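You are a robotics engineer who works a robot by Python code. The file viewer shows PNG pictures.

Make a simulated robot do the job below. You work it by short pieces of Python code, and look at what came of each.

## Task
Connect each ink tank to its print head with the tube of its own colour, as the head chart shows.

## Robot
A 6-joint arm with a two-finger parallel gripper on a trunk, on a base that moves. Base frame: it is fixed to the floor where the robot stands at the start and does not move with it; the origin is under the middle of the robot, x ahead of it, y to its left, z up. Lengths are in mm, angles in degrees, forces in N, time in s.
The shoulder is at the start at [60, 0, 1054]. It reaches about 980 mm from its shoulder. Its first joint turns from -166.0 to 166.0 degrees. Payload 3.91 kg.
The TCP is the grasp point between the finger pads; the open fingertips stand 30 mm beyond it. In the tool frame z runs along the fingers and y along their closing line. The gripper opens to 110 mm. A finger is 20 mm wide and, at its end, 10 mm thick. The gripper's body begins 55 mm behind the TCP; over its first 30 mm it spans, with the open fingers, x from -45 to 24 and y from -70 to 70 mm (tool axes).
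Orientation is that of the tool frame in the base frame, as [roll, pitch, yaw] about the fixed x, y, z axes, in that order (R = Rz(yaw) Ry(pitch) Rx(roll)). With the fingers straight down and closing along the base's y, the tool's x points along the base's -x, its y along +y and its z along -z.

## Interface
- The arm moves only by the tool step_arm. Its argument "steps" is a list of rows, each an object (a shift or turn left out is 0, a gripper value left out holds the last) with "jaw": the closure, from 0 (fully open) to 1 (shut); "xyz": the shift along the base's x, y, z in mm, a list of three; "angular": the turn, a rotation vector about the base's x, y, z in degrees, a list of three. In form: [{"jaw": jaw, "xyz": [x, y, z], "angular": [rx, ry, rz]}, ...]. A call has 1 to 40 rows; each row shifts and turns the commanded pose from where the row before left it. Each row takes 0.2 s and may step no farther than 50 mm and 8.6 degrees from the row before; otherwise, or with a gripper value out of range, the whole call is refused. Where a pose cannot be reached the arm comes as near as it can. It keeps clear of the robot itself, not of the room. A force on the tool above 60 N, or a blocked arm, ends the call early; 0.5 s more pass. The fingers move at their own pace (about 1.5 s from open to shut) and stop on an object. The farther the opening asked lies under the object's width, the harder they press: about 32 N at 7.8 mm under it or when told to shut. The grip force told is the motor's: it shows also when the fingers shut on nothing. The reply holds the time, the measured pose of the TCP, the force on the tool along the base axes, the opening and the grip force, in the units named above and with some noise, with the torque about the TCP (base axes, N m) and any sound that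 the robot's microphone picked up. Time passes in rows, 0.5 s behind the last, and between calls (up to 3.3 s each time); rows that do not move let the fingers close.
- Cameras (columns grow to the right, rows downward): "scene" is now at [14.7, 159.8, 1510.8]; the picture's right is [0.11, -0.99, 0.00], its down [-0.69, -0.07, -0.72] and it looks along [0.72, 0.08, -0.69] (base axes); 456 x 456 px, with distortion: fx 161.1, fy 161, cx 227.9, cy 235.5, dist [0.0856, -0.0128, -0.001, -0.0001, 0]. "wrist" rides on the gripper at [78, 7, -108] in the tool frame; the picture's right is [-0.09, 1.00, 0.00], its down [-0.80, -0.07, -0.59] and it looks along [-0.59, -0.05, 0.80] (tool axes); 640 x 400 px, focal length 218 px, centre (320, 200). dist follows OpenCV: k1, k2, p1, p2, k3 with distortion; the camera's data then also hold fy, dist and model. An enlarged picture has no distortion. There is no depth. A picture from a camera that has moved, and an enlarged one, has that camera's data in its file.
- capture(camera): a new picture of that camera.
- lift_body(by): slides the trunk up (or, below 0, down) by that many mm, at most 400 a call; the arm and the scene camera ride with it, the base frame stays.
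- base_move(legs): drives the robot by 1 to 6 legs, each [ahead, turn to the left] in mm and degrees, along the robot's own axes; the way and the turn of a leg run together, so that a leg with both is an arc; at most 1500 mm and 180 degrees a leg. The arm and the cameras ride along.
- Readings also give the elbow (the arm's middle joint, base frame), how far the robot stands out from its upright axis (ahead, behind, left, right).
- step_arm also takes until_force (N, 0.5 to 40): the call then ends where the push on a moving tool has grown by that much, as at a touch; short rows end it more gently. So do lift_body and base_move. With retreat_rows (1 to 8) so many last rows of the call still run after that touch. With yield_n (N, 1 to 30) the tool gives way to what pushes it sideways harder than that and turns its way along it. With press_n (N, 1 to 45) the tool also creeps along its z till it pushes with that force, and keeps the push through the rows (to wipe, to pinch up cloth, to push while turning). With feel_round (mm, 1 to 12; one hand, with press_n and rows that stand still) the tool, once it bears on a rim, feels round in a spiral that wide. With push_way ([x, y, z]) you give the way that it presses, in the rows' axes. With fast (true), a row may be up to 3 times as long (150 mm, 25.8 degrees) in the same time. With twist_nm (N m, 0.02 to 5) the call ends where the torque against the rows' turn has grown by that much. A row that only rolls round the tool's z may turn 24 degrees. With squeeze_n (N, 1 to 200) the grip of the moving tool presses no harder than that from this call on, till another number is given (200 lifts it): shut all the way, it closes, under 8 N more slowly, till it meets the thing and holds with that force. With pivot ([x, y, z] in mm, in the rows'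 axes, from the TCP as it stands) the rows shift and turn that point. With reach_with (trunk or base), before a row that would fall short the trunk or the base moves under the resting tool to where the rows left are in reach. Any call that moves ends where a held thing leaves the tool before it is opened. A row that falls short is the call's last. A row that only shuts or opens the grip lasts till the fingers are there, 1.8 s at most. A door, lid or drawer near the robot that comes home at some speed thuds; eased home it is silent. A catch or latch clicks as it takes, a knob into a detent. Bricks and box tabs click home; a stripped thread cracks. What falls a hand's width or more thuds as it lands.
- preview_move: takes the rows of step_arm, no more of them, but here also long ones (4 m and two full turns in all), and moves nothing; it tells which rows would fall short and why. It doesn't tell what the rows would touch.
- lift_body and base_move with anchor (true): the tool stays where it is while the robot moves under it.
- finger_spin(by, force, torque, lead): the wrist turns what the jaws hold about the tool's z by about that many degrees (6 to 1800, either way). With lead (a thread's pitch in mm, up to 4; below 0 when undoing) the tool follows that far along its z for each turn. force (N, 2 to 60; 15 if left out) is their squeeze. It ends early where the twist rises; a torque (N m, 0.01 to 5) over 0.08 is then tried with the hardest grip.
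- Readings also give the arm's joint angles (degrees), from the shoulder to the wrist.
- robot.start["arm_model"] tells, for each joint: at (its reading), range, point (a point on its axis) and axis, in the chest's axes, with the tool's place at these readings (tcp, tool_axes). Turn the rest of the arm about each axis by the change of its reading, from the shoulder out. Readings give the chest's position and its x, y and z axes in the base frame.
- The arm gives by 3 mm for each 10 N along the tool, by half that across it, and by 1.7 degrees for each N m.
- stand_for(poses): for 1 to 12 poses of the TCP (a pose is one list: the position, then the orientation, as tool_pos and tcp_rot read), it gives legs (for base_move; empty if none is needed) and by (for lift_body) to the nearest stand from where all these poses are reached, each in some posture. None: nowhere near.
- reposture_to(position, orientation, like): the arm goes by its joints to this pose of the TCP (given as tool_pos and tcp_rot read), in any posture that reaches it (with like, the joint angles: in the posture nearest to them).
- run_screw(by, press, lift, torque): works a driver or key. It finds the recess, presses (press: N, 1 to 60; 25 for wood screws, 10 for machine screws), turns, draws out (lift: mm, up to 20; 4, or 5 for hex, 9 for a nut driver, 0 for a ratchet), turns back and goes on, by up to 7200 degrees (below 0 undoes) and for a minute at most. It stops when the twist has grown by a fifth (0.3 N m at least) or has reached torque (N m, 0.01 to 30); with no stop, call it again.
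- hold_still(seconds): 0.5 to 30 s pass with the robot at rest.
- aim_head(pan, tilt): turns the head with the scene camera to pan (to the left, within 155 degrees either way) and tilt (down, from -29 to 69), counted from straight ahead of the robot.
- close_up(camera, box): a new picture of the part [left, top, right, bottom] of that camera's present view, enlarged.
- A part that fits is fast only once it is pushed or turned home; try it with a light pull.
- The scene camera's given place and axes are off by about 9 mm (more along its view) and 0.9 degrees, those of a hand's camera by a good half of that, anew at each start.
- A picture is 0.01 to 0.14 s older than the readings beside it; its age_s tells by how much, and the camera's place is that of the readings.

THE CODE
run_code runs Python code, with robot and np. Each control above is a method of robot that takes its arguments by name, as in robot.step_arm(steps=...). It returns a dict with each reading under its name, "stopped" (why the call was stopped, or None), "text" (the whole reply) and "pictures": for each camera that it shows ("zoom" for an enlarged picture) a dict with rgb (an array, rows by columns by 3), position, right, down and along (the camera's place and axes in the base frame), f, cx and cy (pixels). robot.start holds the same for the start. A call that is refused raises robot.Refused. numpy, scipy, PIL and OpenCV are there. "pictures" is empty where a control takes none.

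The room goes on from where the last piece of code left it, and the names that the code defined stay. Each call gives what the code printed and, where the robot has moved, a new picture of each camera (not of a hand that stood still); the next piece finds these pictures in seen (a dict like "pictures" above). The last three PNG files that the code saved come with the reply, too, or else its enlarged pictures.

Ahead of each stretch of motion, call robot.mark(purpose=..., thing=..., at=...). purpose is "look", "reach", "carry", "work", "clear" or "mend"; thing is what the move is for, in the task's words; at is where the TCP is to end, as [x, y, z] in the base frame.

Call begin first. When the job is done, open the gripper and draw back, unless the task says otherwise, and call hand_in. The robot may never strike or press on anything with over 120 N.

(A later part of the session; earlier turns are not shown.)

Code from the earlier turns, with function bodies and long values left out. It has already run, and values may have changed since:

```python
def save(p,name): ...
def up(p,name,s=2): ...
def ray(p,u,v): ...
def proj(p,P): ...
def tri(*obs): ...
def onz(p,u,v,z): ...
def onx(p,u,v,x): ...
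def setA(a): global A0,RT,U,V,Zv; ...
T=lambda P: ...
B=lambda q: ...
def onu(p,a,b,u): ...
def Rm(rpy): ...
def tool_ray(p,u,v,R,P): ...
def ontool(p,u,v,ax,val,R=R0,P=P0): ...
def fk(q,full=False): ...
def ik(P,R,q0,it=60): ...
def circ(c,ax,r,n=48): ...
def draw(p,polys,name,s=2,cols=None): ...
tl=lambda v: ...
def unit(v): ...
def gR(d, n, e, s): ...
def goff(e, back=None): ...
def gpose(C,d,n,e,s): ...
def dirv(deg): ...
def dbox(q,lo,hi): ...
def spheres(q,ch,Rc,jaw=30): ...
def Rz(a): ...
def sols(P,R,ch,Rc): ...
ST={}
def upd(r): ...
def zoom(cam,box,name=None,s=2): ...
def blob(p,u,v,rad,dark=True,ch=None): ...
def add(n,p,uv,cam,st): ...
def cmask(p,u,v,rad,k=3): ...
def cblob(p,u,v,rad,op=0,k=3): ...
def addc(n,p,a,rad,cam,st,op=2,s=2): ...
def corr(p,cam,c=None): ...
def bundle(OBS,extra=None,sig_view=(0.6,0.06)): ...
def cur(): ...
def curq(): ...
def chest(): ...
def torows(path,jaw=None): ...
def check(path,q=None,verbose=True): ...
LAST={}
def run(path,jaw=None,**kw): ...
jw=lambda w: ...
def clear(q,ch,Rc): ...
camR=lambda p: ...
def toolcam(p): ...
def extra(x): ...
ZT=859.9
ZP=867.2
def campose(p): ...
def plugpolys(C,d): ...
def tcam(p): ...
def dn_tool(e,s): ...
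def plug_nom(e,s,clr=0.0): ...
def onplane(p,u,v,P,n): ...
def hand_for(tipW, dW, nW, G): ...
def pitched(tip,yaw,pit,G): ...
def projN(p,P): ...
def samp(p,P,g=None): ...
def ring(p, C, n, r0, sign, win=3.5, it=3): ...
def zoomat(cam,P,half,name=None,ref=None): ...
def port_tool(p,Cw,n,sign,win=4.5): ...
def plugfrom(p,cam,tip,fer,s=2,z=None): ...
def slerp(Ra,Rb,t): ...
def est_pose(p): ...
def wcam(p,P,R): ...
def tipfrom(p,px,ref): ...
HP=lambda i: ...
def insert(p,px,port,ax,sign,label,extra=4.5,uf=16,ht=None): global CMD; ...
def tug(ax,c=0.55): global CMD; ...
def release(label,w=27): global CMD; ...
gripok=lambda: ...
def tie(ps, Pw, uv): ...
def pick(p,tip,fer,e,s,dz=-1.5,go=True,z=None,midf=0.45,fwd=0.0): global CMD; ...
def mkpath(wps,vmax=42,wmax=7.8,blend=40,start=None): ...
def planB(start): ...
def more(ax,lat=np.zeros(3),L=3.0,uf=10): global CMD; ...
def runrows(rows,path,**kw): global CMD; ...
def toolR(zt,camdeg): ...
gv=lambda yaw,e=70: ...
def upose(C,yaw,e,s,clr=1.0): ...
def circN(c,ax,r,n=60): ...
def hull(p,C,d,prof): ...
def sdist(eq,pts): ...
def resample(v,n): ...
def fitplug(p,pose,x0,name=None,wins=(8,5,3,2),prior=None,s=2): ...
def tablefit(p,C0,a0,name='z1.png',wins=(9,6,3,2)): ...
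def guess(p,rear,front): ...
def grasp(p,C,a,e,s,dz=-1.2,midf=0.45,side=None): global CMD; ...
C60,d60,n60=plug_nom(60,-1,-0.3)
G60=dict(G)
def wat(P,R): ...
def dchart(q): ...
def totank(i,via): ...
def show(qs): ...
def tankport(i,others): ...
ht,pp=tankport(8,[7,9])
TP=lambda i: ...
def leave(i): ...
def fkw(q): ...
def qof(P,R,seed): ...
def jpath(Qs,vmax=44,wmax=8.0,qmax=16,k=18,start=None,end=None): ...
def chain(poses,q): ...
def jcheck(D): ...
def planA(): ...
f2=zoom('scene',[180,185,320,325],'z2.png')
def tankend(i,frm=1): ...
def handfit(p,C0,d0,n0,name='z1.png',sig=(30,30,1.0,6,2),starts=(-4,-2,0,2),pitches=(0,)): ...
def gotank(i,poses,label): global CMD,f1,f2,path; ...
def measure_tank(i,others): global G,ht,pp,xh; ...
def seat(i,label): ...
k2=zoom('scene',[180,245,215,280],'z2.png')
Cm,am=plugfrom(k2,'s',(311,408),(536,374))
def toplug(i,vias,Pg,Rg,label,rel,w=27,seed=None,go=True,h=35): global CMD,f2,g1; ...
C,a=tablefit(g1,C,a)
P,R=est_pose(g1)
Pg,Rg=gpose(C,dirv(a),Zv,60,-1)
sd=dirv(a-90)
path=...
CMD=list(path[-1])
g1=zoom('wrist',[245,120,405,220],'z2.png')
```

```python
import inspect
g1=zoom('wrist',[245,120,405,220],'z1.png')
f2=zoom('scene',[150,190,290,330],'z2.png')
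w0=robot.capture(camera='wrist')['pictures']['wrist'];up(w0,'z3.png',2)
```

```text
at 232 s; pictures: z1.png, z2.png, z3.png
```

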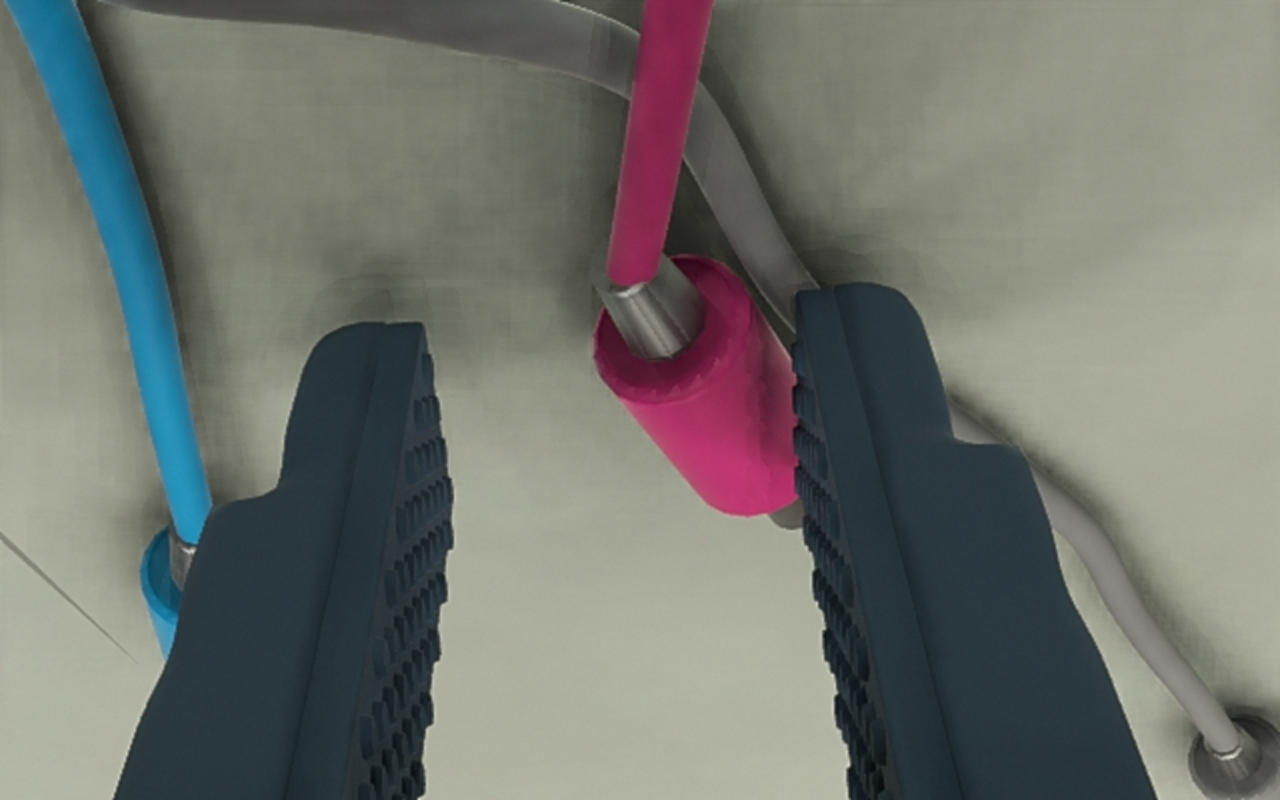

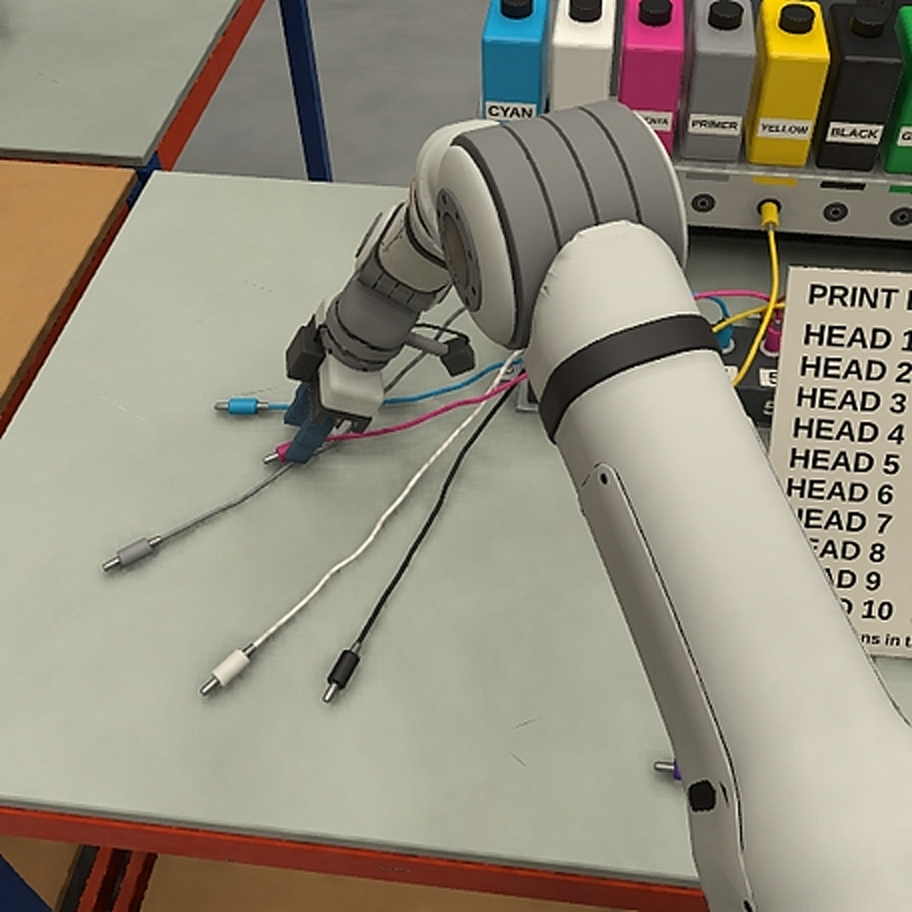

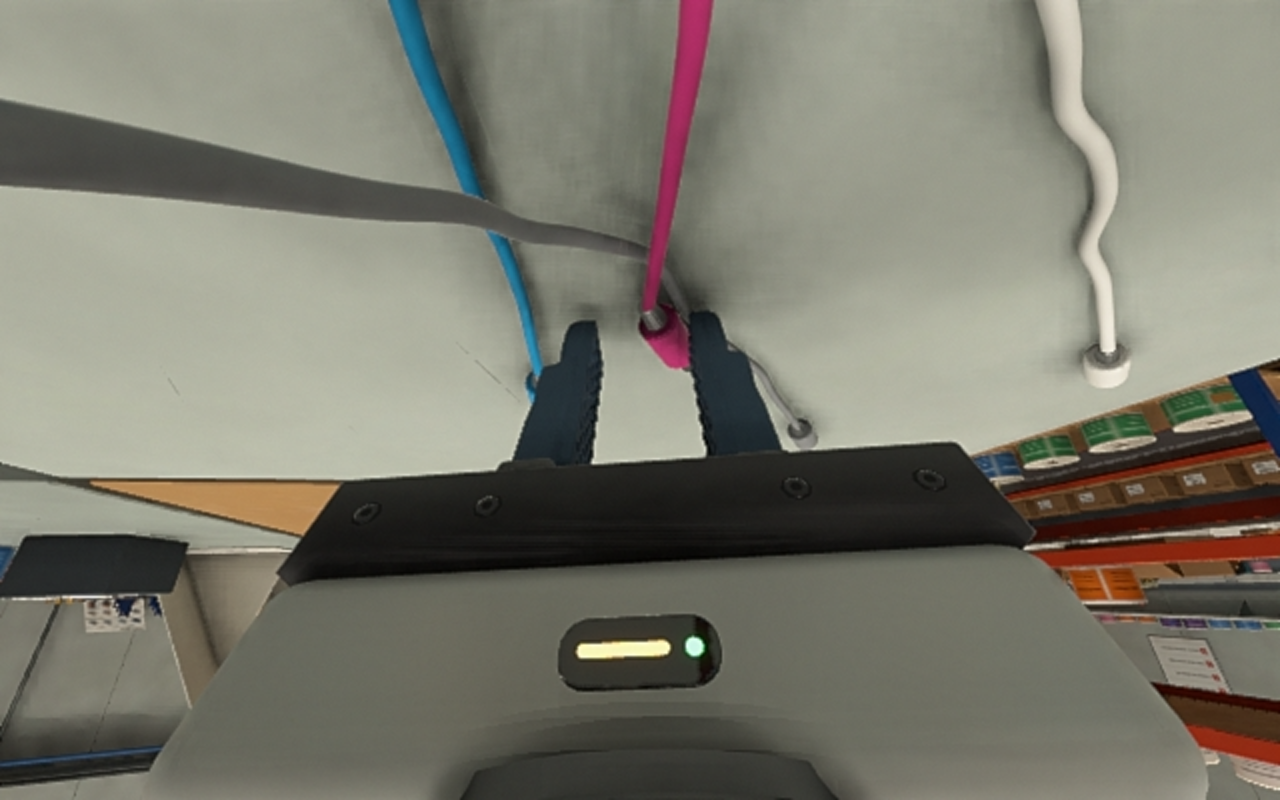

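```python
C,a=guess(g1,(675,330),(790,520));print(T(C),a)
C,a=tablefit(g1,C,a)
P,R=est_pose(g1);pc=corr(wcam(g1,P,R),'w')
yaw=np.degrees(np.arctan2(R[:,2]@V,R[:,2]@U));print('hand yaw',yaw,'TCP',T(P))
d=dirv(yaw);l=dirv(yaw-90)
C0=P-d*goff(60)[0]
loc=lambda X:np.array([(X-C0)@d,(X-C0)@l]).round(1)
print('plug in hand frame (fwd,left)',loc(C))
for nm,pts in [('grey',[(600,45),(700,120),(770,270),(790,300),(970,420),(1060,500),(1130,630)]),('cyan',[(50,20),(130,230),(185,480)])]:
    print(nm,[loc(onz(pc,x/2,y/2,ZT+2.2)) for x,y in pts])
for y in (-15.5,15.5):
  for x in (-10,10):
    X=P+R@[x,y,30];print('corner',x,y,loc(X),round(X[2]-ZT,1))
```

```text
[817.96 611.84 867.2 ] 122.66240353137748
fit [818.53 610.39 867.2 ] 125.4 inliers 0.77
hand yaw 105.97545939303168 TCP [832.66 594.97 895.76]
plug in hand frame (fwd,left) [ 3.9 -9.3]
grey [array([-37.3,  -1.3]), array([-28.2,  -8.5]), array([ -7.7, -14.5]), array([ -2.8, -16.4]), array([ 21.1, -35.7]), array([ 40.6, -48.4]), array([ 80. , -64.6])]
cyan [array([-43.9,  37.1]), array([-19.8,  39. ]), array([22.7, 46.6])]
corner -10 -15.5 [ 9.  15.4] 15.0
corner 10 -15.5 [-8.3 15.6] 5.0
corner -10 15.5 [  8.7 -15.6] 14.8
corner 10 15.5 [ -8.6 -15.4] 4.8
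at 232 s; pictures: z1.png
```

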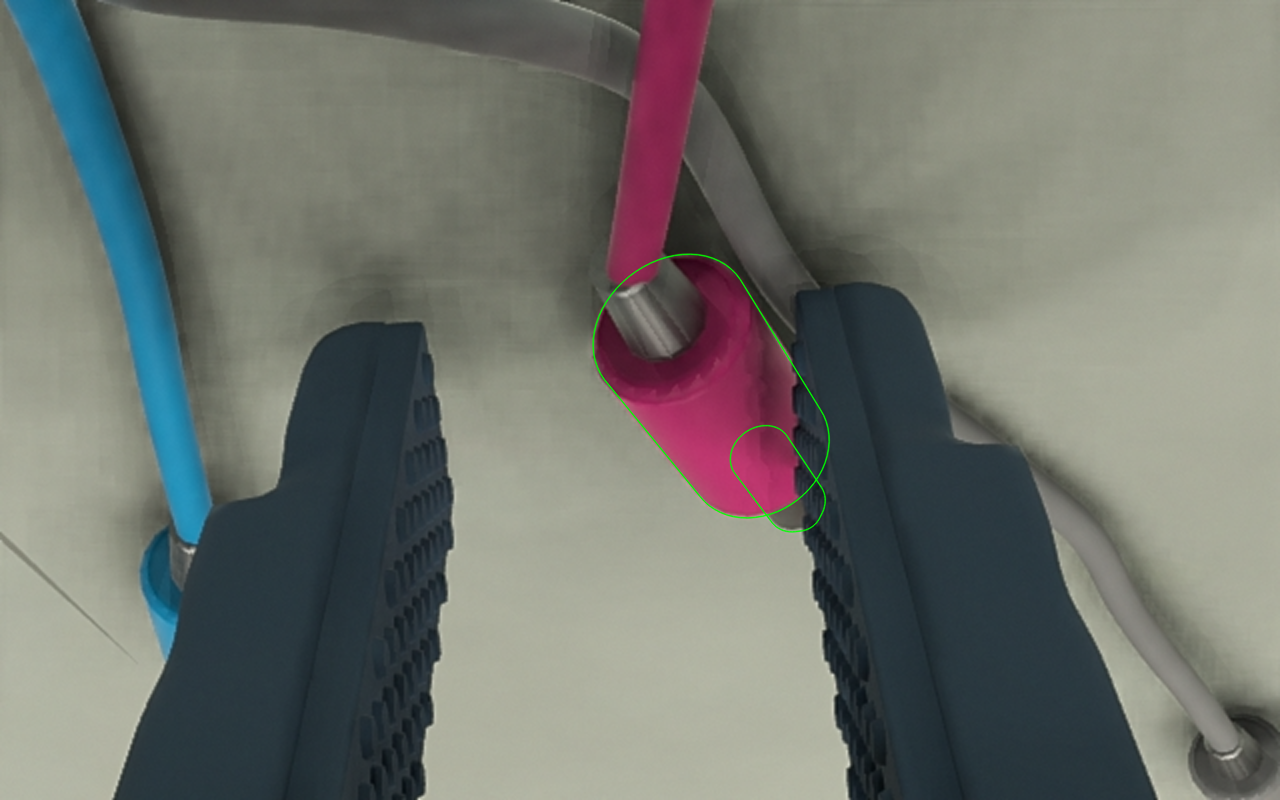

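```python
Cc=C0+d*8+l*10;Cc[2]=ZP
Pn,Rn=gpose(Cc,dirv(111),Zv,60,-1);Pn[2]=CMD[0][2]+1.0
path=mkpath([(CMD[0]+d*5+[0,0,1.0],slerp(CMD[1],Rn,0.4)),(Pn,Rn)],vmax=4,blend=3,start=tuple(CMD));check(path)
rows=torows(path);print(len(rows))
rows[2]['jaw']=jw(19)
for r_ in rows[3:]: r_.pop('jaw',None)
print(rows)
robot.mark(purpose='reach',thing='magenta tube plug',at=Pn.tolist())
r=upd(robot.step_arm(steps=rows));CMD=[Pn,Rn];print(r['stopped'],ST['gripper_width'],T(ST['force']))
g1=zoom('wrist',[245,120,405,220],'z1.png')
```

```text
rows 6 ikerr 0.0 qmin [ -29.   63.   69.   41.   45. -111.] qmax [ -28.   65.   75.   44.   49. -111.] qend [ -29.   65.   69.   41.   49. -111.] maxstep [0. 1. 2. 1. 1. 0.] {'chart': (207, 'fore', 0), 'rack': (150, 'fore', 6), 'bar': (55, 'cam', 0), 'table': (20, 'finger', 0)}
6
[{'xyz': [-0.544, 1.046, 0.236], 'angular': [0.0, 0.0, 0.447]}, {'xyz': [-0.902, 2.779, 0.552], 'angular': [-0.0, 0.0, 1.1683]}, {'xyz': [1.647, 2.841, 0.212], 'angular': [0.0, -0.0, 1.1006], 'jaw': 0.8272727272727273}, {'xyz': [2.803, 2.493, 0.0], 'angular': [-0.0, 0.0, 0.916]}, {'xyz': [2.489, 2.213, 0.0], 'angular': [0.0, -0.0, 0.8134]}, {'xyz': [0.904, 0.804, 0.0], 'angular': [-0.0, 0.0, 0.2955]}]
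None 19.4 [-0.19  0.55 -0.1 ]
at 234 s; pictures: scene, wrist, z1.png
```

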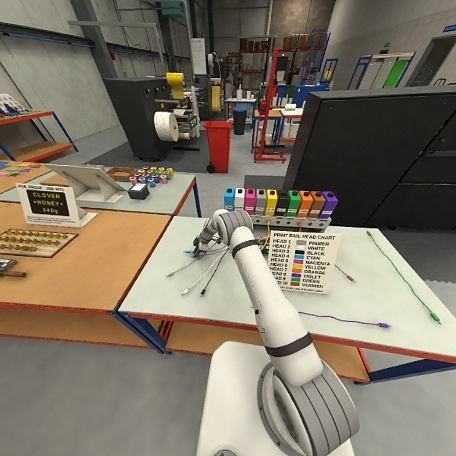

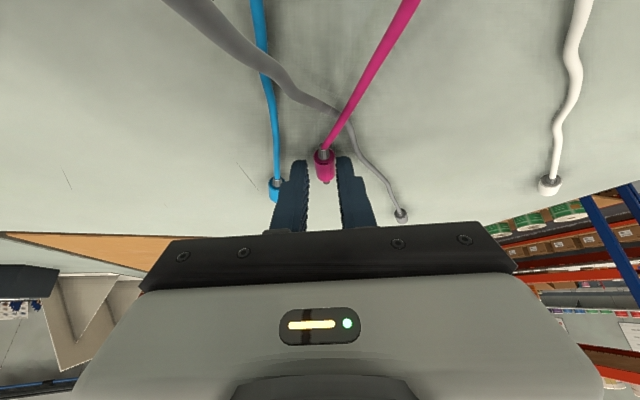

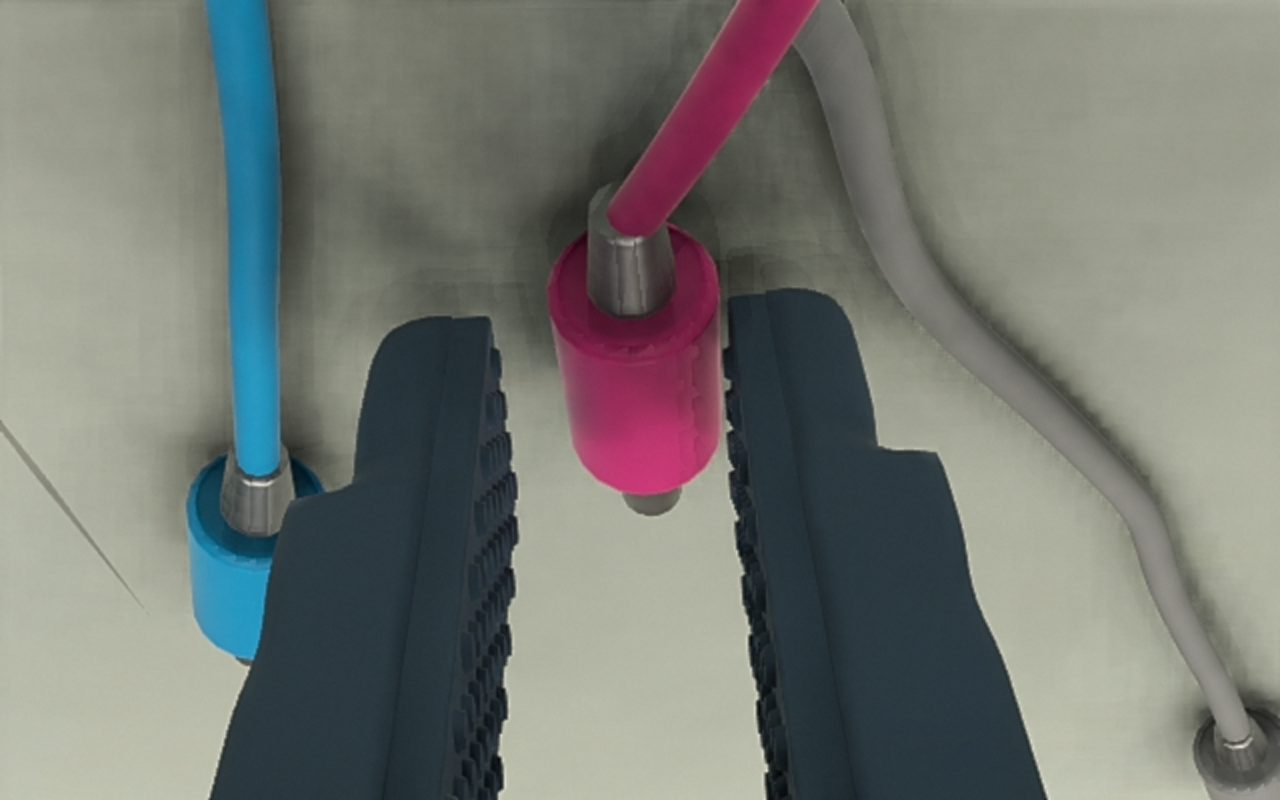

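```python
C,a=guess(g1,(632,290),(652,505));C,a=tablefit(g1,C,a)
grasp(g1,C,a,60,-1)
G=dict(G60)
e1=zoom('wrist',[270,138,377,205]);Ch,dh,xh=handfit(e1,C60,d60,n60,name='z1.png')
print(T(CMD[0]),T(TP(3)))
tipn=T(CMD[0]+CMD[1]@G['tip']);print(tipn)
poses=[pitched(tipn+[4,-14,55],108,3,G),pitched([880,520,1010],70,12,G),pitched([965,390,1045],22,20,G)]+tankend(3,1)
pa,D=jpath(chain([CMD]+poses,curq()));cl=jcheck(D);print(np.c_[D,[T(p[0]+p[1]@G['tip']) for p in pa],[np.linalg.norm(p[0]+p[1]@G['tip']-HP(5)) for p in pa]].round())
```

```text
fit [834.21 617.61 867.2 ] 110.9 inliers 0.73
delta [-2.1  -1.13 -6.55] [-0.27  0.19 -0.12]
rows 2 ikerr 0.0 qmin [ -29.   65.   69.   41.   49. -112.] qmax [ -29.   66.   70.   41.   49. -112.] qend [ -29.   66.   70.   41.   49. -112.] maxstep [0. 0. 0. 0. 0. 0.] {'chart': (205, 'fore', 2), 'rack': (149, 'fore', 2), 'bar': (57, 'cam', 2), 'table': (14, 'finger', 2)}
t 234.8 stop None err [-0.82 -0.53 -0.48] 0.4 F [0.08 0.39 2.5 ] w 19.4 q [ -29.   66.   70.   42.   49. -112.] chest z 1172.8
grip 13.3 32.4 F [1.2  0.37 3.2 ]
in hand: along,up,side,pitch,yaw [ 0.33 -1.28  0.11 -0.65 -0.05] inliers 0.79 score 26.3
[839.51 603.73 890.48] [1060.8  314.5  988.3]
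[823.55 644.11 865.98]
rows 19 {'chart': (98, 'cam', 18), 'rack': (37, 'finger', 19), 'bar': (57, 'cam', 0), 'table': (14, 'finger', 0)} maxstep [ 1.  4.  6.  6. 11.  9.]
[[ -29.   66.   70.   41.   49. -112.  824.  644.  866.  480.]
 [ -29.   64.   71.   40.   49. -110.  825.  641.  878.  476.]
 [ -28.   60.   74.   38.   48. -106.  829.  632.  908.  464.]
 [ -28.   56.   77.   35.   47.  -98.  837.  615.  934.  446.]
 [ -26.   52.   79.   31.   45.  -90.  849.  593.  951.  423.]
 [ -25.   49.   82.   28.   43.  -81.  861.  571.  970.  401.]
 [ -24.   46.   85.   25.   41.  -72.  870.  548.  988.  380.]
 [ -23.   43.   87.   22.   40.  -63.  880.  525. 1005.  360.]
 [ -22.   42.   87.   18.   41.  -54.  893.  504. 1014.  341.]
 [ -21.   42.   85.   15.   42.  -45.  909.  485. 1019.  322.]
 [ -20.   42.   83.   12.   44.  -36.  922.  465. 1024.  304.]
 [ -19.   42.   82.    8.   46.  -27.  936.  443. 1030.  285.]
 [ -18.   43.   80.    5.   47.  -18.  949.  421. 1036.  267.]
 [ -16.   43.   78.    2.   48.   -9.  963.  398. 1041.  250.]
 [ -15.   45.   76.   -0.   48.   -1.  984.  375. 1039.  232.]
 [ -14.   47.   73.   -2.   47.    6. 1009.  353. 1030.  215.]
 [ -12.   49.   71.   -5.   44.   13. 1031.  331. 1020.  200.]
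 [ -12.   49.   76.  -10.   34.   19. 1043.  317. 1004.  187.]
 [ -12.   49.   81.  -15.   23.   25. 1048.  314.  992.  182.]
 [ -12.   49.   83.  -18.   19.   27. 1050.  315.  988.  182.]]
at 236 s; pictures: scene, wrist, z1.png
```

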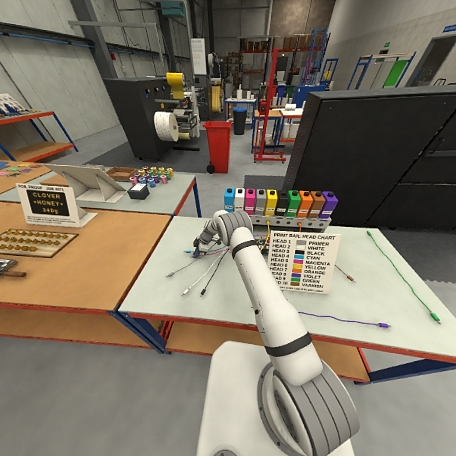

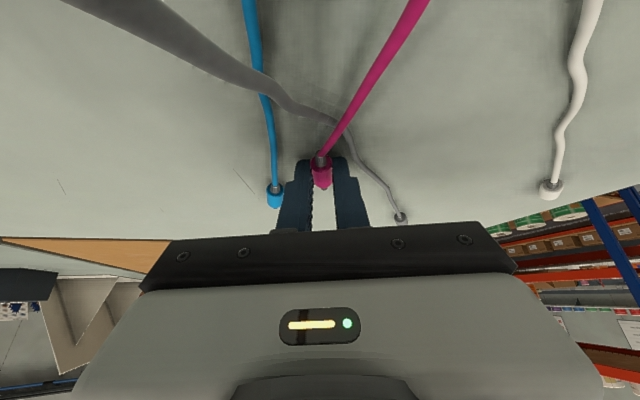

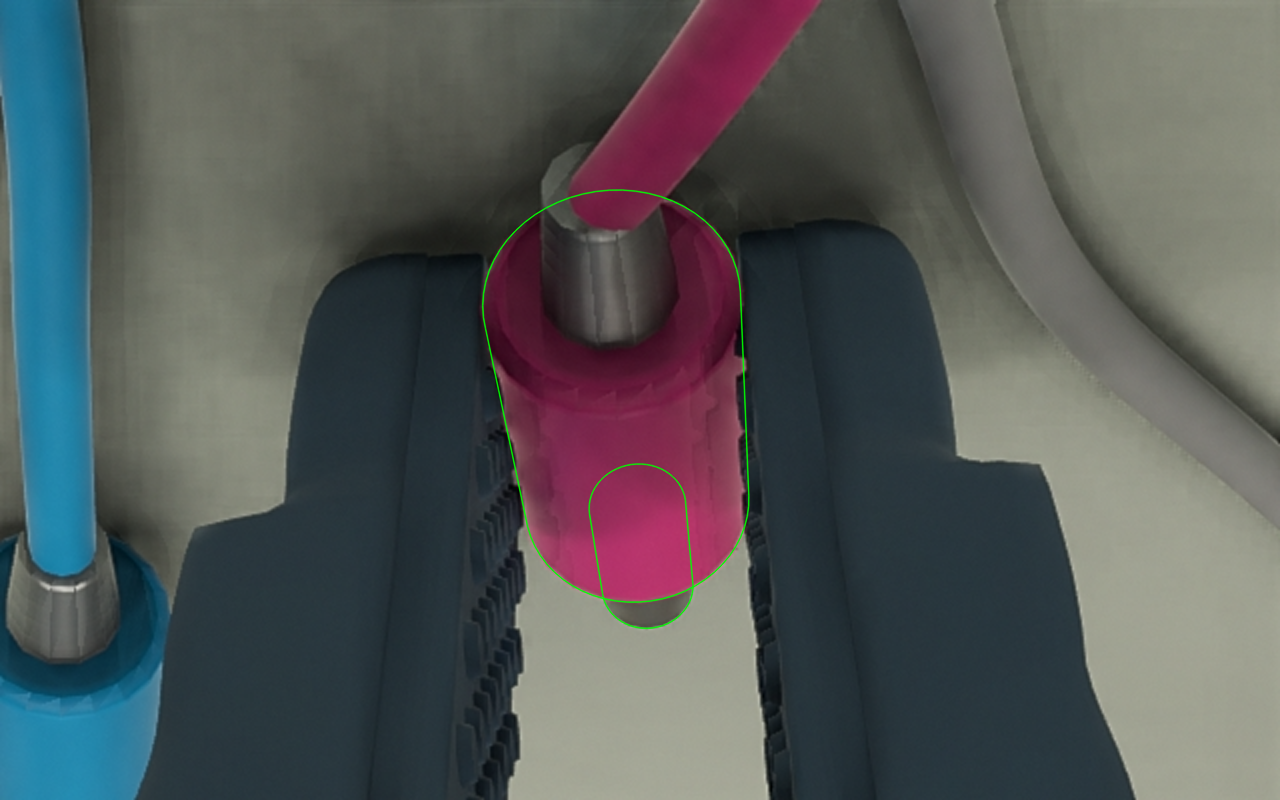

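```python
gotank(3,poses,'magenta tube plug to magenta tank')
print(gripok());measure_tank(3,[2,4,3,1])
up(pp,'z3.png',2)
```

```text
rows 19 {'chart': (98, 'cam', 18), 'rack': (37, 'finger', 19), 'bar': (57, 'cam', 0), 'table': (14, 'finger', 0)} maxstep [ 1.  4.  6.  6. 11.  9.]
t 239.8 stop None err [-0.33 -0.68  0.8 ] 0.2 F [-0.25  0.26  0.3 ] w 13.3 q [-12.  49.  83. -18.  19.  27.] chest z 1172.7
True
2 [1062.15  313.85  989.85] r 11.28 share 1.0 0.04
4 [1062.57  313.76  989.61] r 11.26 share 1.0 0.04
3 [1062.52  313.84  989.67] r 11.26 share 0.41 0.04
code24:13: RuntimeWarning: Mean of empty slice
  gr=-sign*ndi.gaussian_filter1d(np.nan_to_num(I,nan=np.nanmean(I)),4,axis=1,order=1);gr[np.isnan(I).any(1)]=0
1 fail a cannot be empty unless no samples are taken
in hand: along,up,side,pitch,yaw [-0.58 -0.74  0.18 -0.85  0.12] inliers 0.86 score 23.8
shift [13.61 -0.28  0.76] axis [ 1.   -0.01 -0.01]
at 240 s; pictures: scene, wrist, z2.png, z1.png, z3.png
```

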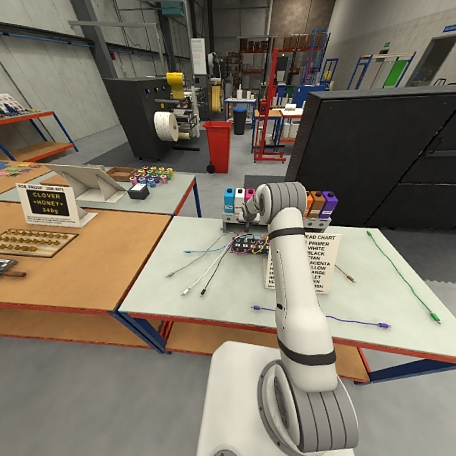

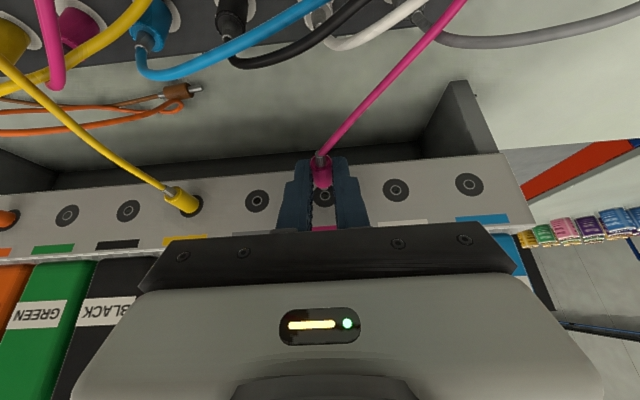

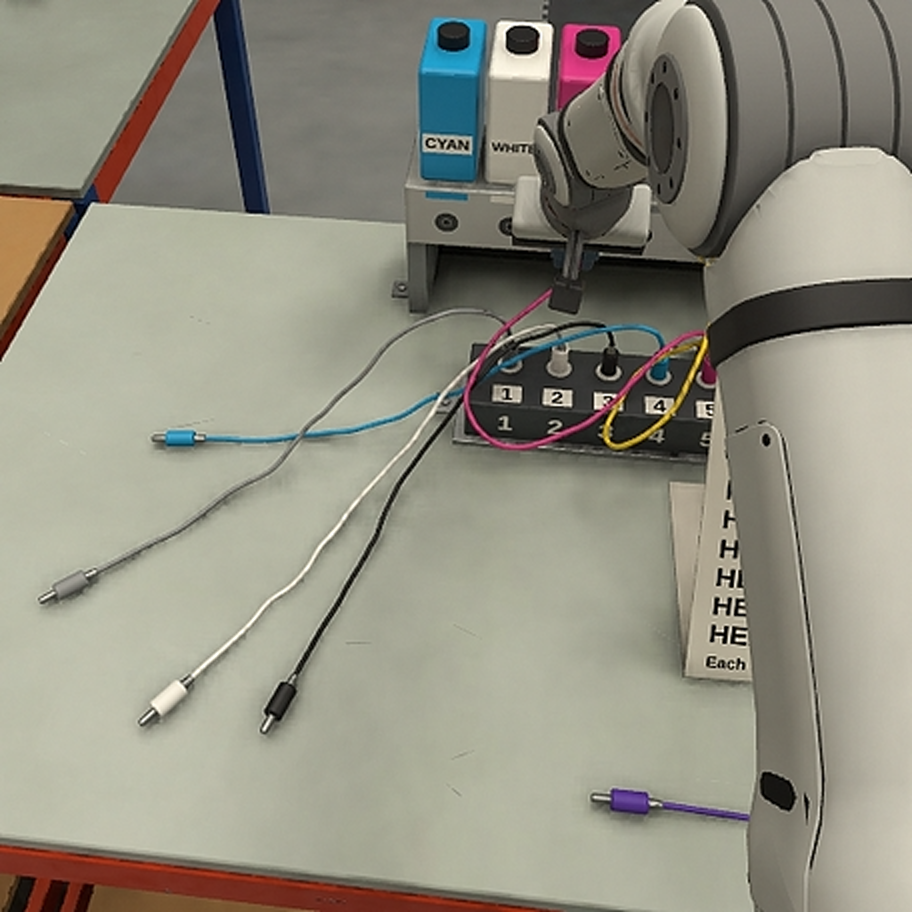

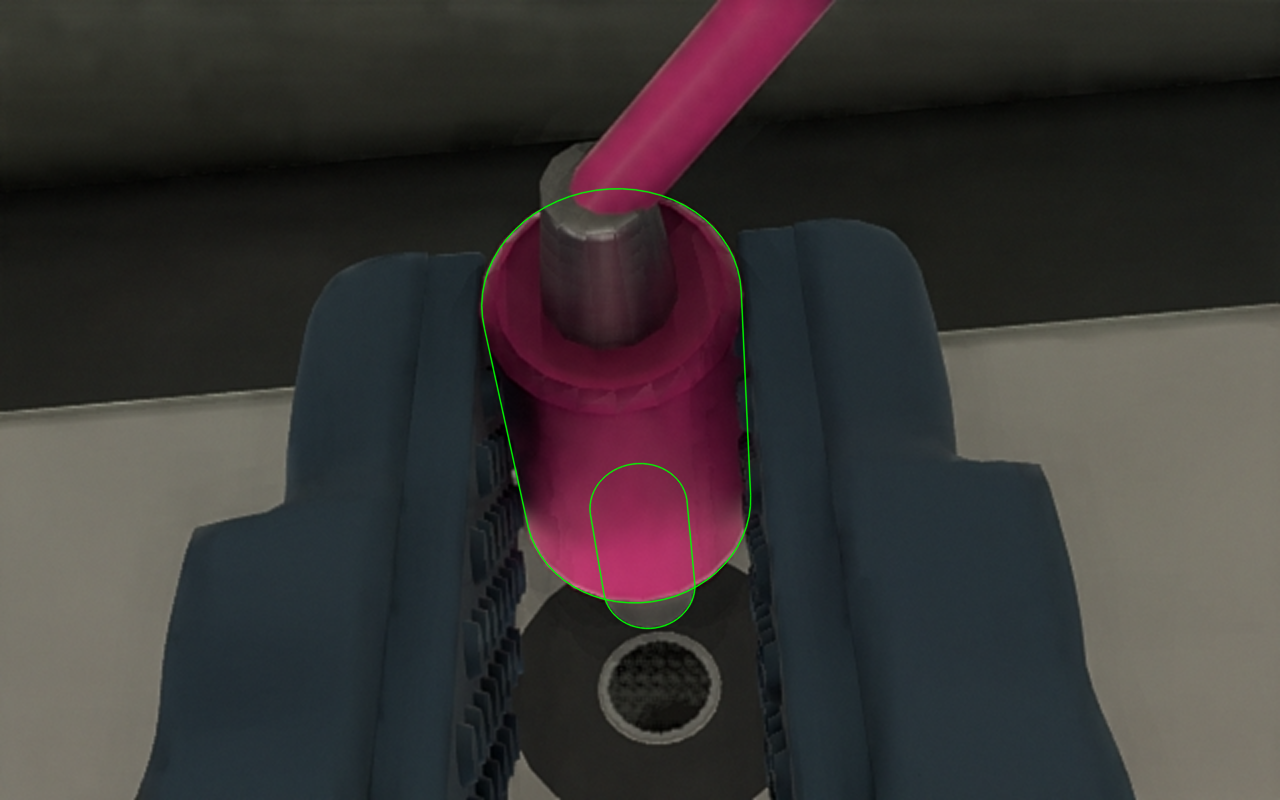

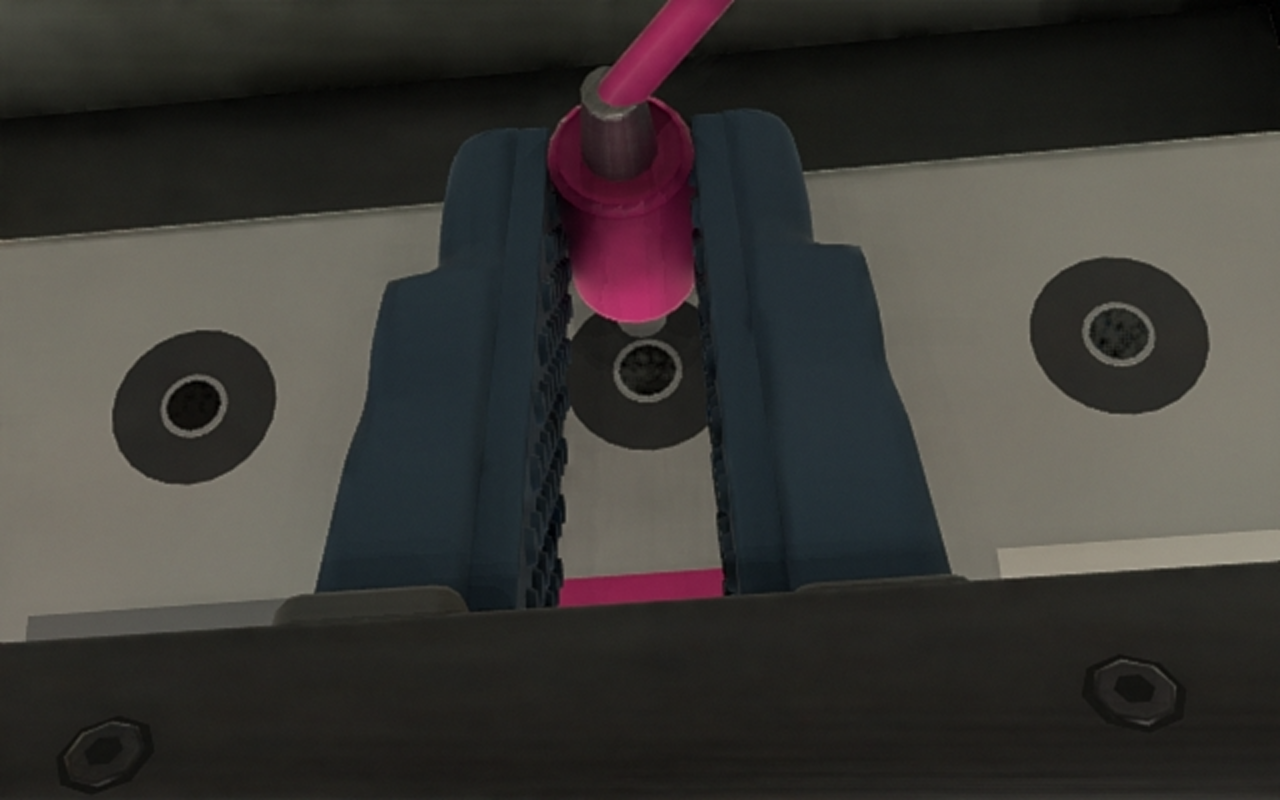

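```python
ok=seat(3,'magenta tube plug into magenta tank');print(ok)
e1=zoom('wrist',[270,138,377,205],'z1.png')
f2=zoom('scene',[160,225,240,305],'z2.png')
w1=zoom('wrist',[100,50,260,150],'z3.png')
```

```text
lateral [ 0.   -0.28  0.76] gap 13.6 axis [ 1.   -0.01 -0.01]
stop None ['heard: snap'] F [-15.1   -1.01   1.9 ] tq [-0.1, 0.17, -0.02]
tug 7.6 F [ 4.9  -2.02  1.1 ] []
True
at 243 s; pictures: scene, wrist, z1.png, z2.png, z3.png
```

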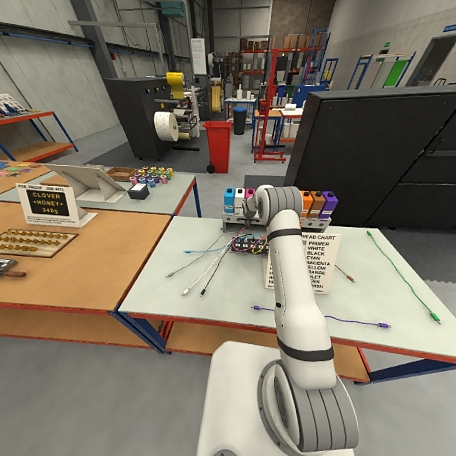

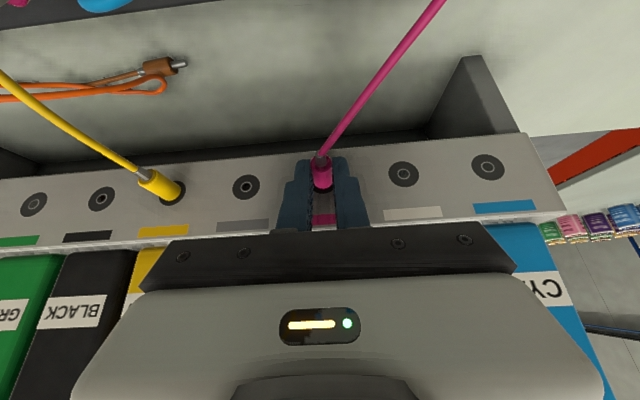

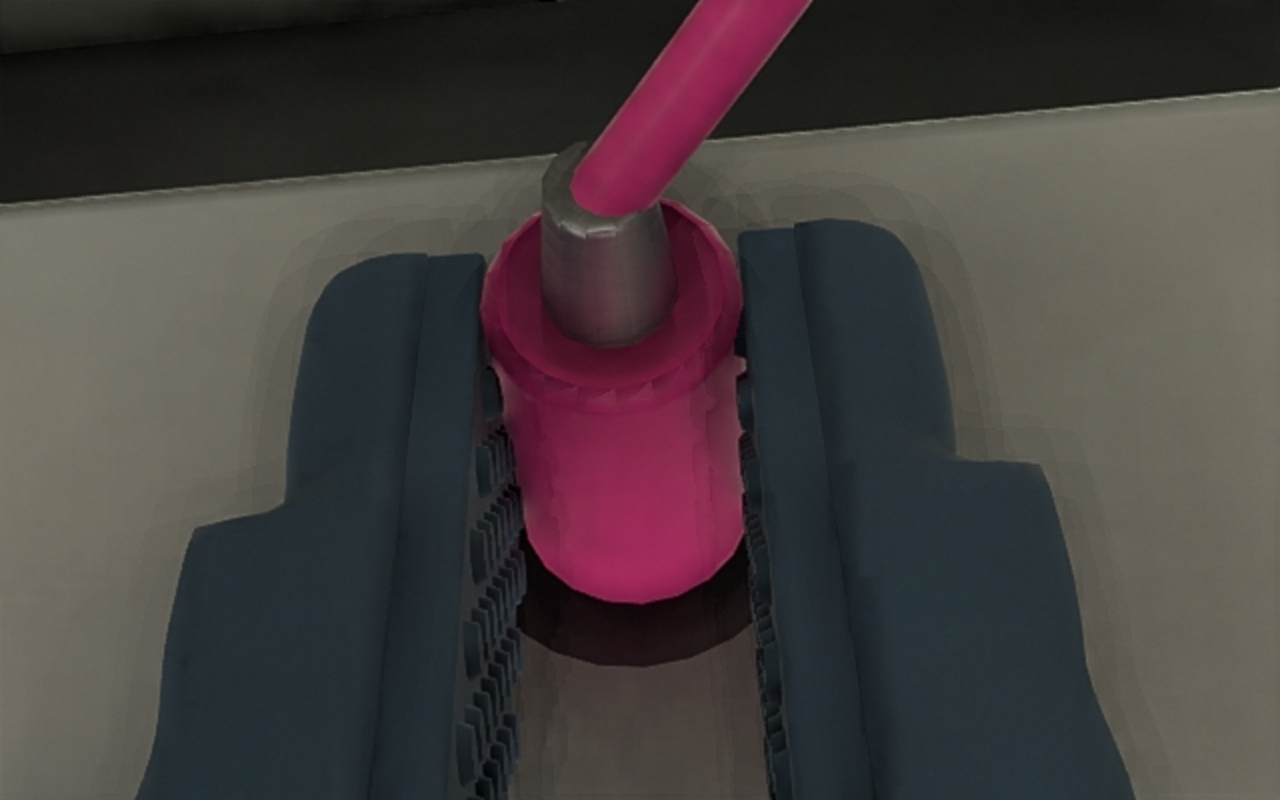

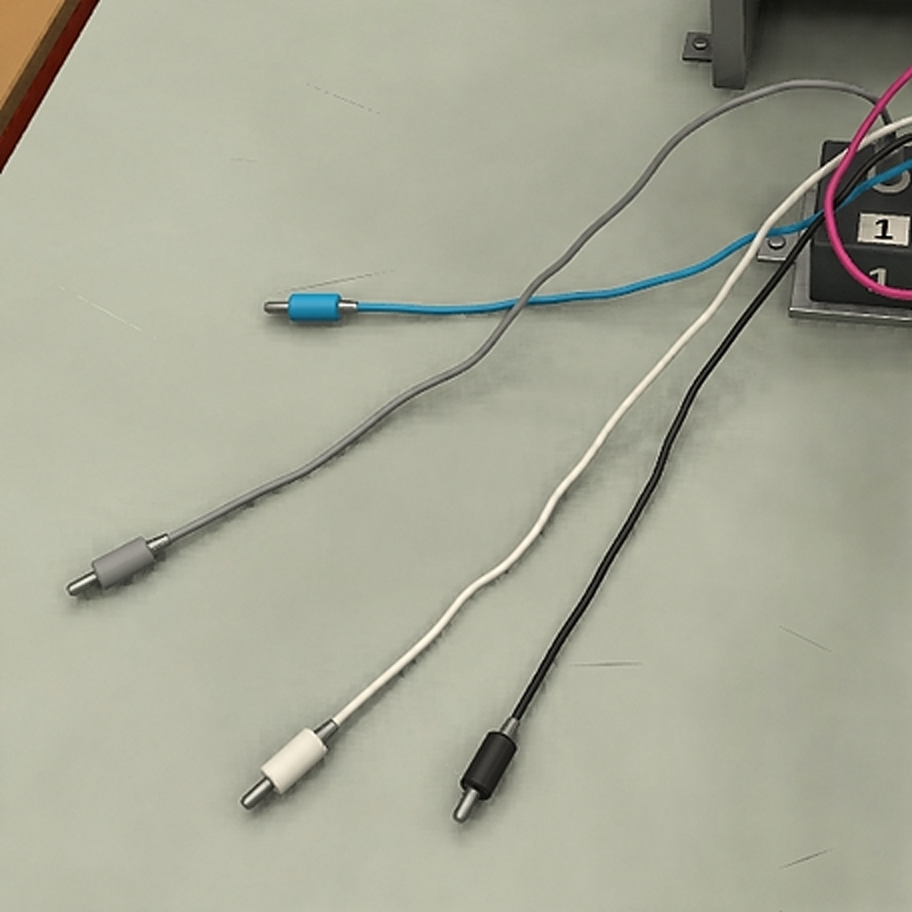

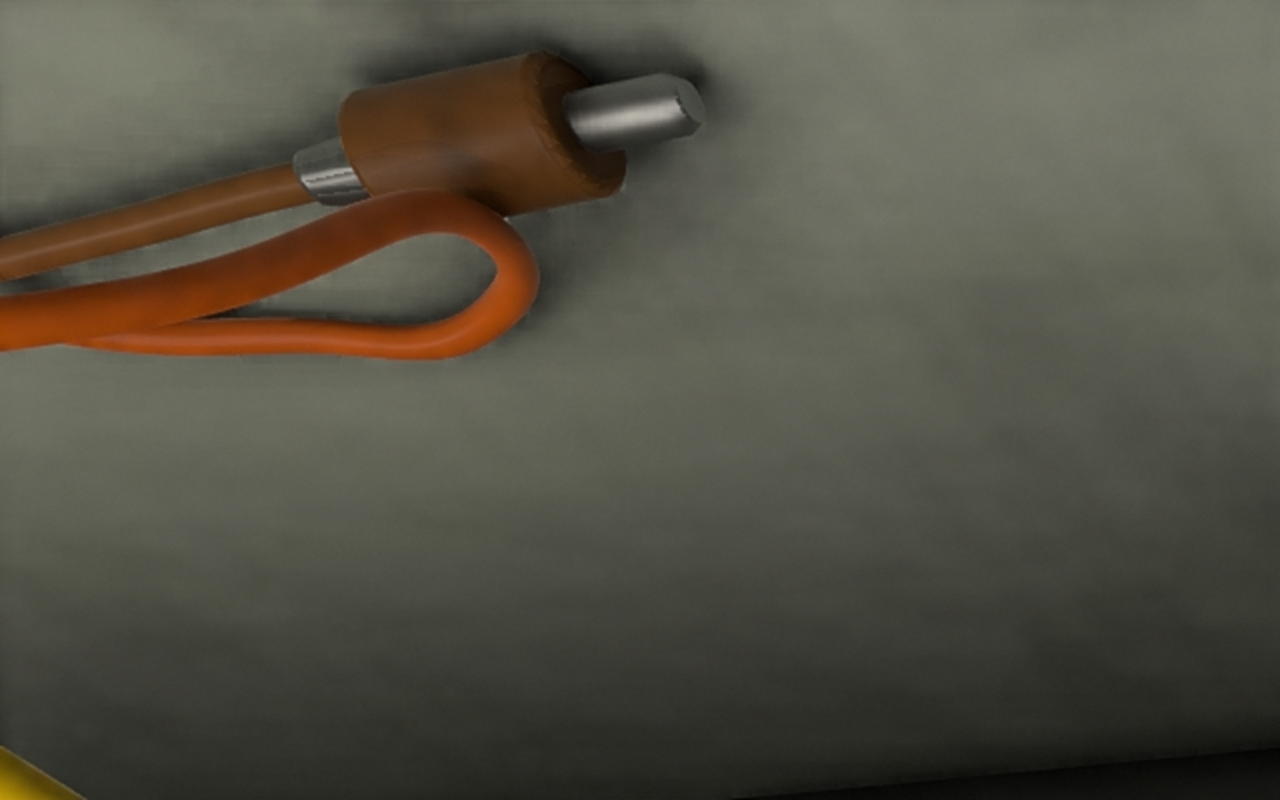

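```python
PL={}
PL['black']=plugfrom(f2,'s',(458,822),(516,718))
PL['white']=plugfrom(f2,'s',(243,805),(336,722))
PL['grey']=plugfrom(f2,'s',(68,592),(168,538))
PL['cyan']=plugfrom(f2,'s',(265,308),(358,306))
PL['brownL']=plugfrom(w1,'w',(695,105),(300,177))
for k in ['black','white','grey','cyan']:
    C,a=PL[k];Pg,Rg=gpose(C,dirv(a),Zv,60,-1)
    print(k,qof(Pg,Rg,np.array([-20,50,100,40,45,-130.])).round(),clear(qof(Pg,Rg,np.array([-20,50,100,40,45,-130.])),*chest()))
print(robot.start['arm_model'])
```

```text
plug [617.94 515.49 867.2 ] dir 163.6 len 51.7
plug [611.02 601.01 867.2 ] dir 145.2 len 50.8
plug [698.63 710.99 867.2 ] dir 132.7 len 49.7
plug [862.36 665.09 867.2 ] dir 97.8 len 49.6
plug [1037.28  165.92  867.2 ] dir 93.2 len 51.4
black [ -34.   52.  103.   30.   50. -155.] {'chart': (228, 'cam'), 'rack': (276, 'cam'), 'bar': (129, 'cam'), 'table': (15, 'finger')}
white [ -40.   53.  100.   43.   45. -142.] {'chart': (271, 'cam'), 'rack': (307, 'cam'), 'bar': (174, 'cam'), 'table': (15, 'finger')}
grey [ -42.   64.   74.   40.   51. -119.] {'chart': (316, 'fore'), 'rack': (266, 'cam'), 'bar': (195, 'cam'), 'table': (15, 'finger')}
cyan [-32.  69.  62.  41.  44. -96.] {'chart': (228, 'fore'), 'rack': (158, 'fore'), 'bar': (96, 'cam'), 'table': (15, 'finger')}
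{'at': [29.82, 5.02, 0.0, 100.73, -0.01, 74.25, -29.82], 'range': [[-164.0, 164.0], [-84.0, 118.0], [0.0, 0.0], [2.0, 147.0], [-164.0, 164.0], [-115.0, 115.0], [-172.0, 172.0]], 'point': [[59.9, 0.0, -159.8], [59.9, 0.0, 0.2], [69.0, -5.2, 119.7], [122.9, -36.1, 395.3], [230.7, -97.9, 399.6], [440.8, -218.3, 331.3], [440.8, -218.3, 261.3]], 'axis': [[0.0001, 0.0, -1.0], [0.4973, 0.8676, 0.0], [0.0, 0.0, 0.0], [0.4973, 0.8676, 0.0], [0.835, -0.4786, -0.2714], [0.4973, 0.8676, -0.0001], [0.0, -0.0001, -1.0]], 'slides': [False, False, False, False, False, False, False], 'tcp': [440.8, -218.3, 126.3], 'tool_axes': [[-1.0, 0.0, 0.0], [0.0, 1.0, -0.0001], [0.0, -0.0001, -1.0]]}
at 243 s; pictures: none, as the robot has not moved
```

```python
C,a=PL['black'];Pg,Rg=gpose(C,dirv(a),Zv,60,-1)
vias=[pitched([860,480,1060],70,12,G60)]
toplug(3,vias,Pg,Rg,'black tube plug','magenta tube plug',w=30,seed=np.array([-34,52,103,30,50,-155.]),go=False)
```

```text
rows 27 {'chart': (103, 'cam', 2), 'rack': (12, 'finger', 0), 'bar': (105, 'finger', 0), 'table': (50, 'finger', 27)} maxstep [ 1.  3.  7.  4. 14.  9.]
q end [ -34.   48.  104.   29.   52. -153.] at grasp [ -34.   52.  103.   30.   50. -155.]
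[[ -11.   52.   76.  -15.   23.   24. 1031.  314. 1013.]
 [ -11.   51.   76.  -13.   25.   22. 1028.  314. 1025.]
 [ -12.   49.   73.  -10.   34.   18. 1024.  316. 1057.]
 [ -12.   49.   65.   -6.   47.   14. 1019.  324. 1100.]
 [ -12.   48.   60.   -3.   58.   10. 1010.  335. 1133.]
 [ -13.   47.   60.   -0.   61.    3.  997.  349. 1144.]
 [ -14.   46.   64.    2.   59.   -5.  982.  365. 1138.]
 [ -15.   44.   68.    5.   57.  -13.  966.  379. 1131.]
 [ -16.   42.   72.    7.   54.  -21.  948.  393. 1124.]
 [ -17.   41.   76.   10.   52.  -30.  930.  406. 1118.]
 [ -17.   39.   81.   13.   49.  -39.  910.  418. 1111.]
 [ -18.   37.   85.   16.   47.  -48.  888.  429. 1104.]
 [ -19.   35.   90.   18.   44.  -57.  866.  439. 1098.]
 [ -20.   34.   93.   21.   43.  -66.  844.  447. 1089.]
 [ -22.   35.   95.   21.   44.  -73.  828.  455. 1077.]
 [ -23.   36.   96.   22.   45.  -80.  811.  464. 1064.]
 [ -24.   36.   97.   22.   46.  -87.  795.  471. 1053.]
 [ -25.   37.   97.   23.   47.  -94.  777.  478. 1041.]
 [ -26.   38.   98.   23.   48. -101.  760.  485. 1030.]
 [ -27.   38.   99.   24.   49. -108.  742.  490. 1020.]
 [ -28.   39.  100.   25.   50. -115.  724.  495. 1011.]
 [ -29.   40.  101.   25.   52. -122.  707.  500. 1002.]
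 [ -30.   41.  102.   26.   53. -129.  688.  503.  993.]
 [ -31.   41.  103.   26.   54. -136.  669.  507.  985.]
 [ -33.   42.  104.   27.   55. -143.  651.  509.  978.]
 [ -33.   44.  104.   27.   55. -149.  637.  511.  963.]
 [ -34.   47.  104.   28.   53. -152.  632.  512.  939.]
 [ -34.   48.  104.   29.   52. -153.  632.  511.  927.]]
at 243 s; pictures: scene, wrist
```

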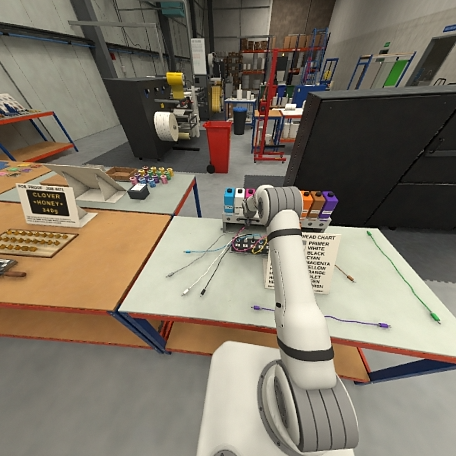

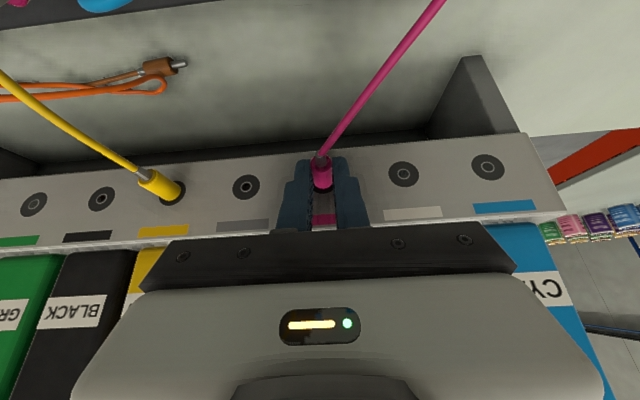

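```python
def leave(i):
    t=T(TP(i))
    if i<=4: return [pitched(t+[2,0,32],0,3,G60),pitched(t+[-40,25,72],12,12,G60)]
    return [pitched(t+[2,0,32],0,3,G60),pitched(t+[-20,25,125],4,18,G60)]
vias=[pitched([860,480,1040],70,10,G60)]
toplug(3,vias,Pg,Rg,'black tube plug','magenta tube plug',w=30,seed=np.array([-34,52,103,30,50,-155.]))
```

```text
rows 25 {'chart': (90, 'cam', 6), 'rack': (12, 'finger', 0), 'bar': (105, 'finger', 0), 'table': (50, 'finger', 25)} maxstep [ 1.  3.  3.  6.  7. 10.]
q end [ -34.   48.  104.   29.   52. -153.] at grasp [ -34.   52.  103.   30.   50. -155.]
t 251.0 stop None err [-1.41 -0.59 -0.41] 0.11 F [ 0.27 -0.67 -0.8 ] w 30.5 q [ -34.   48.  104.   29.   52. -153.] chest z 1173.2
at 251 s; pictures: scene, wrist, z1.png, z2.png
```

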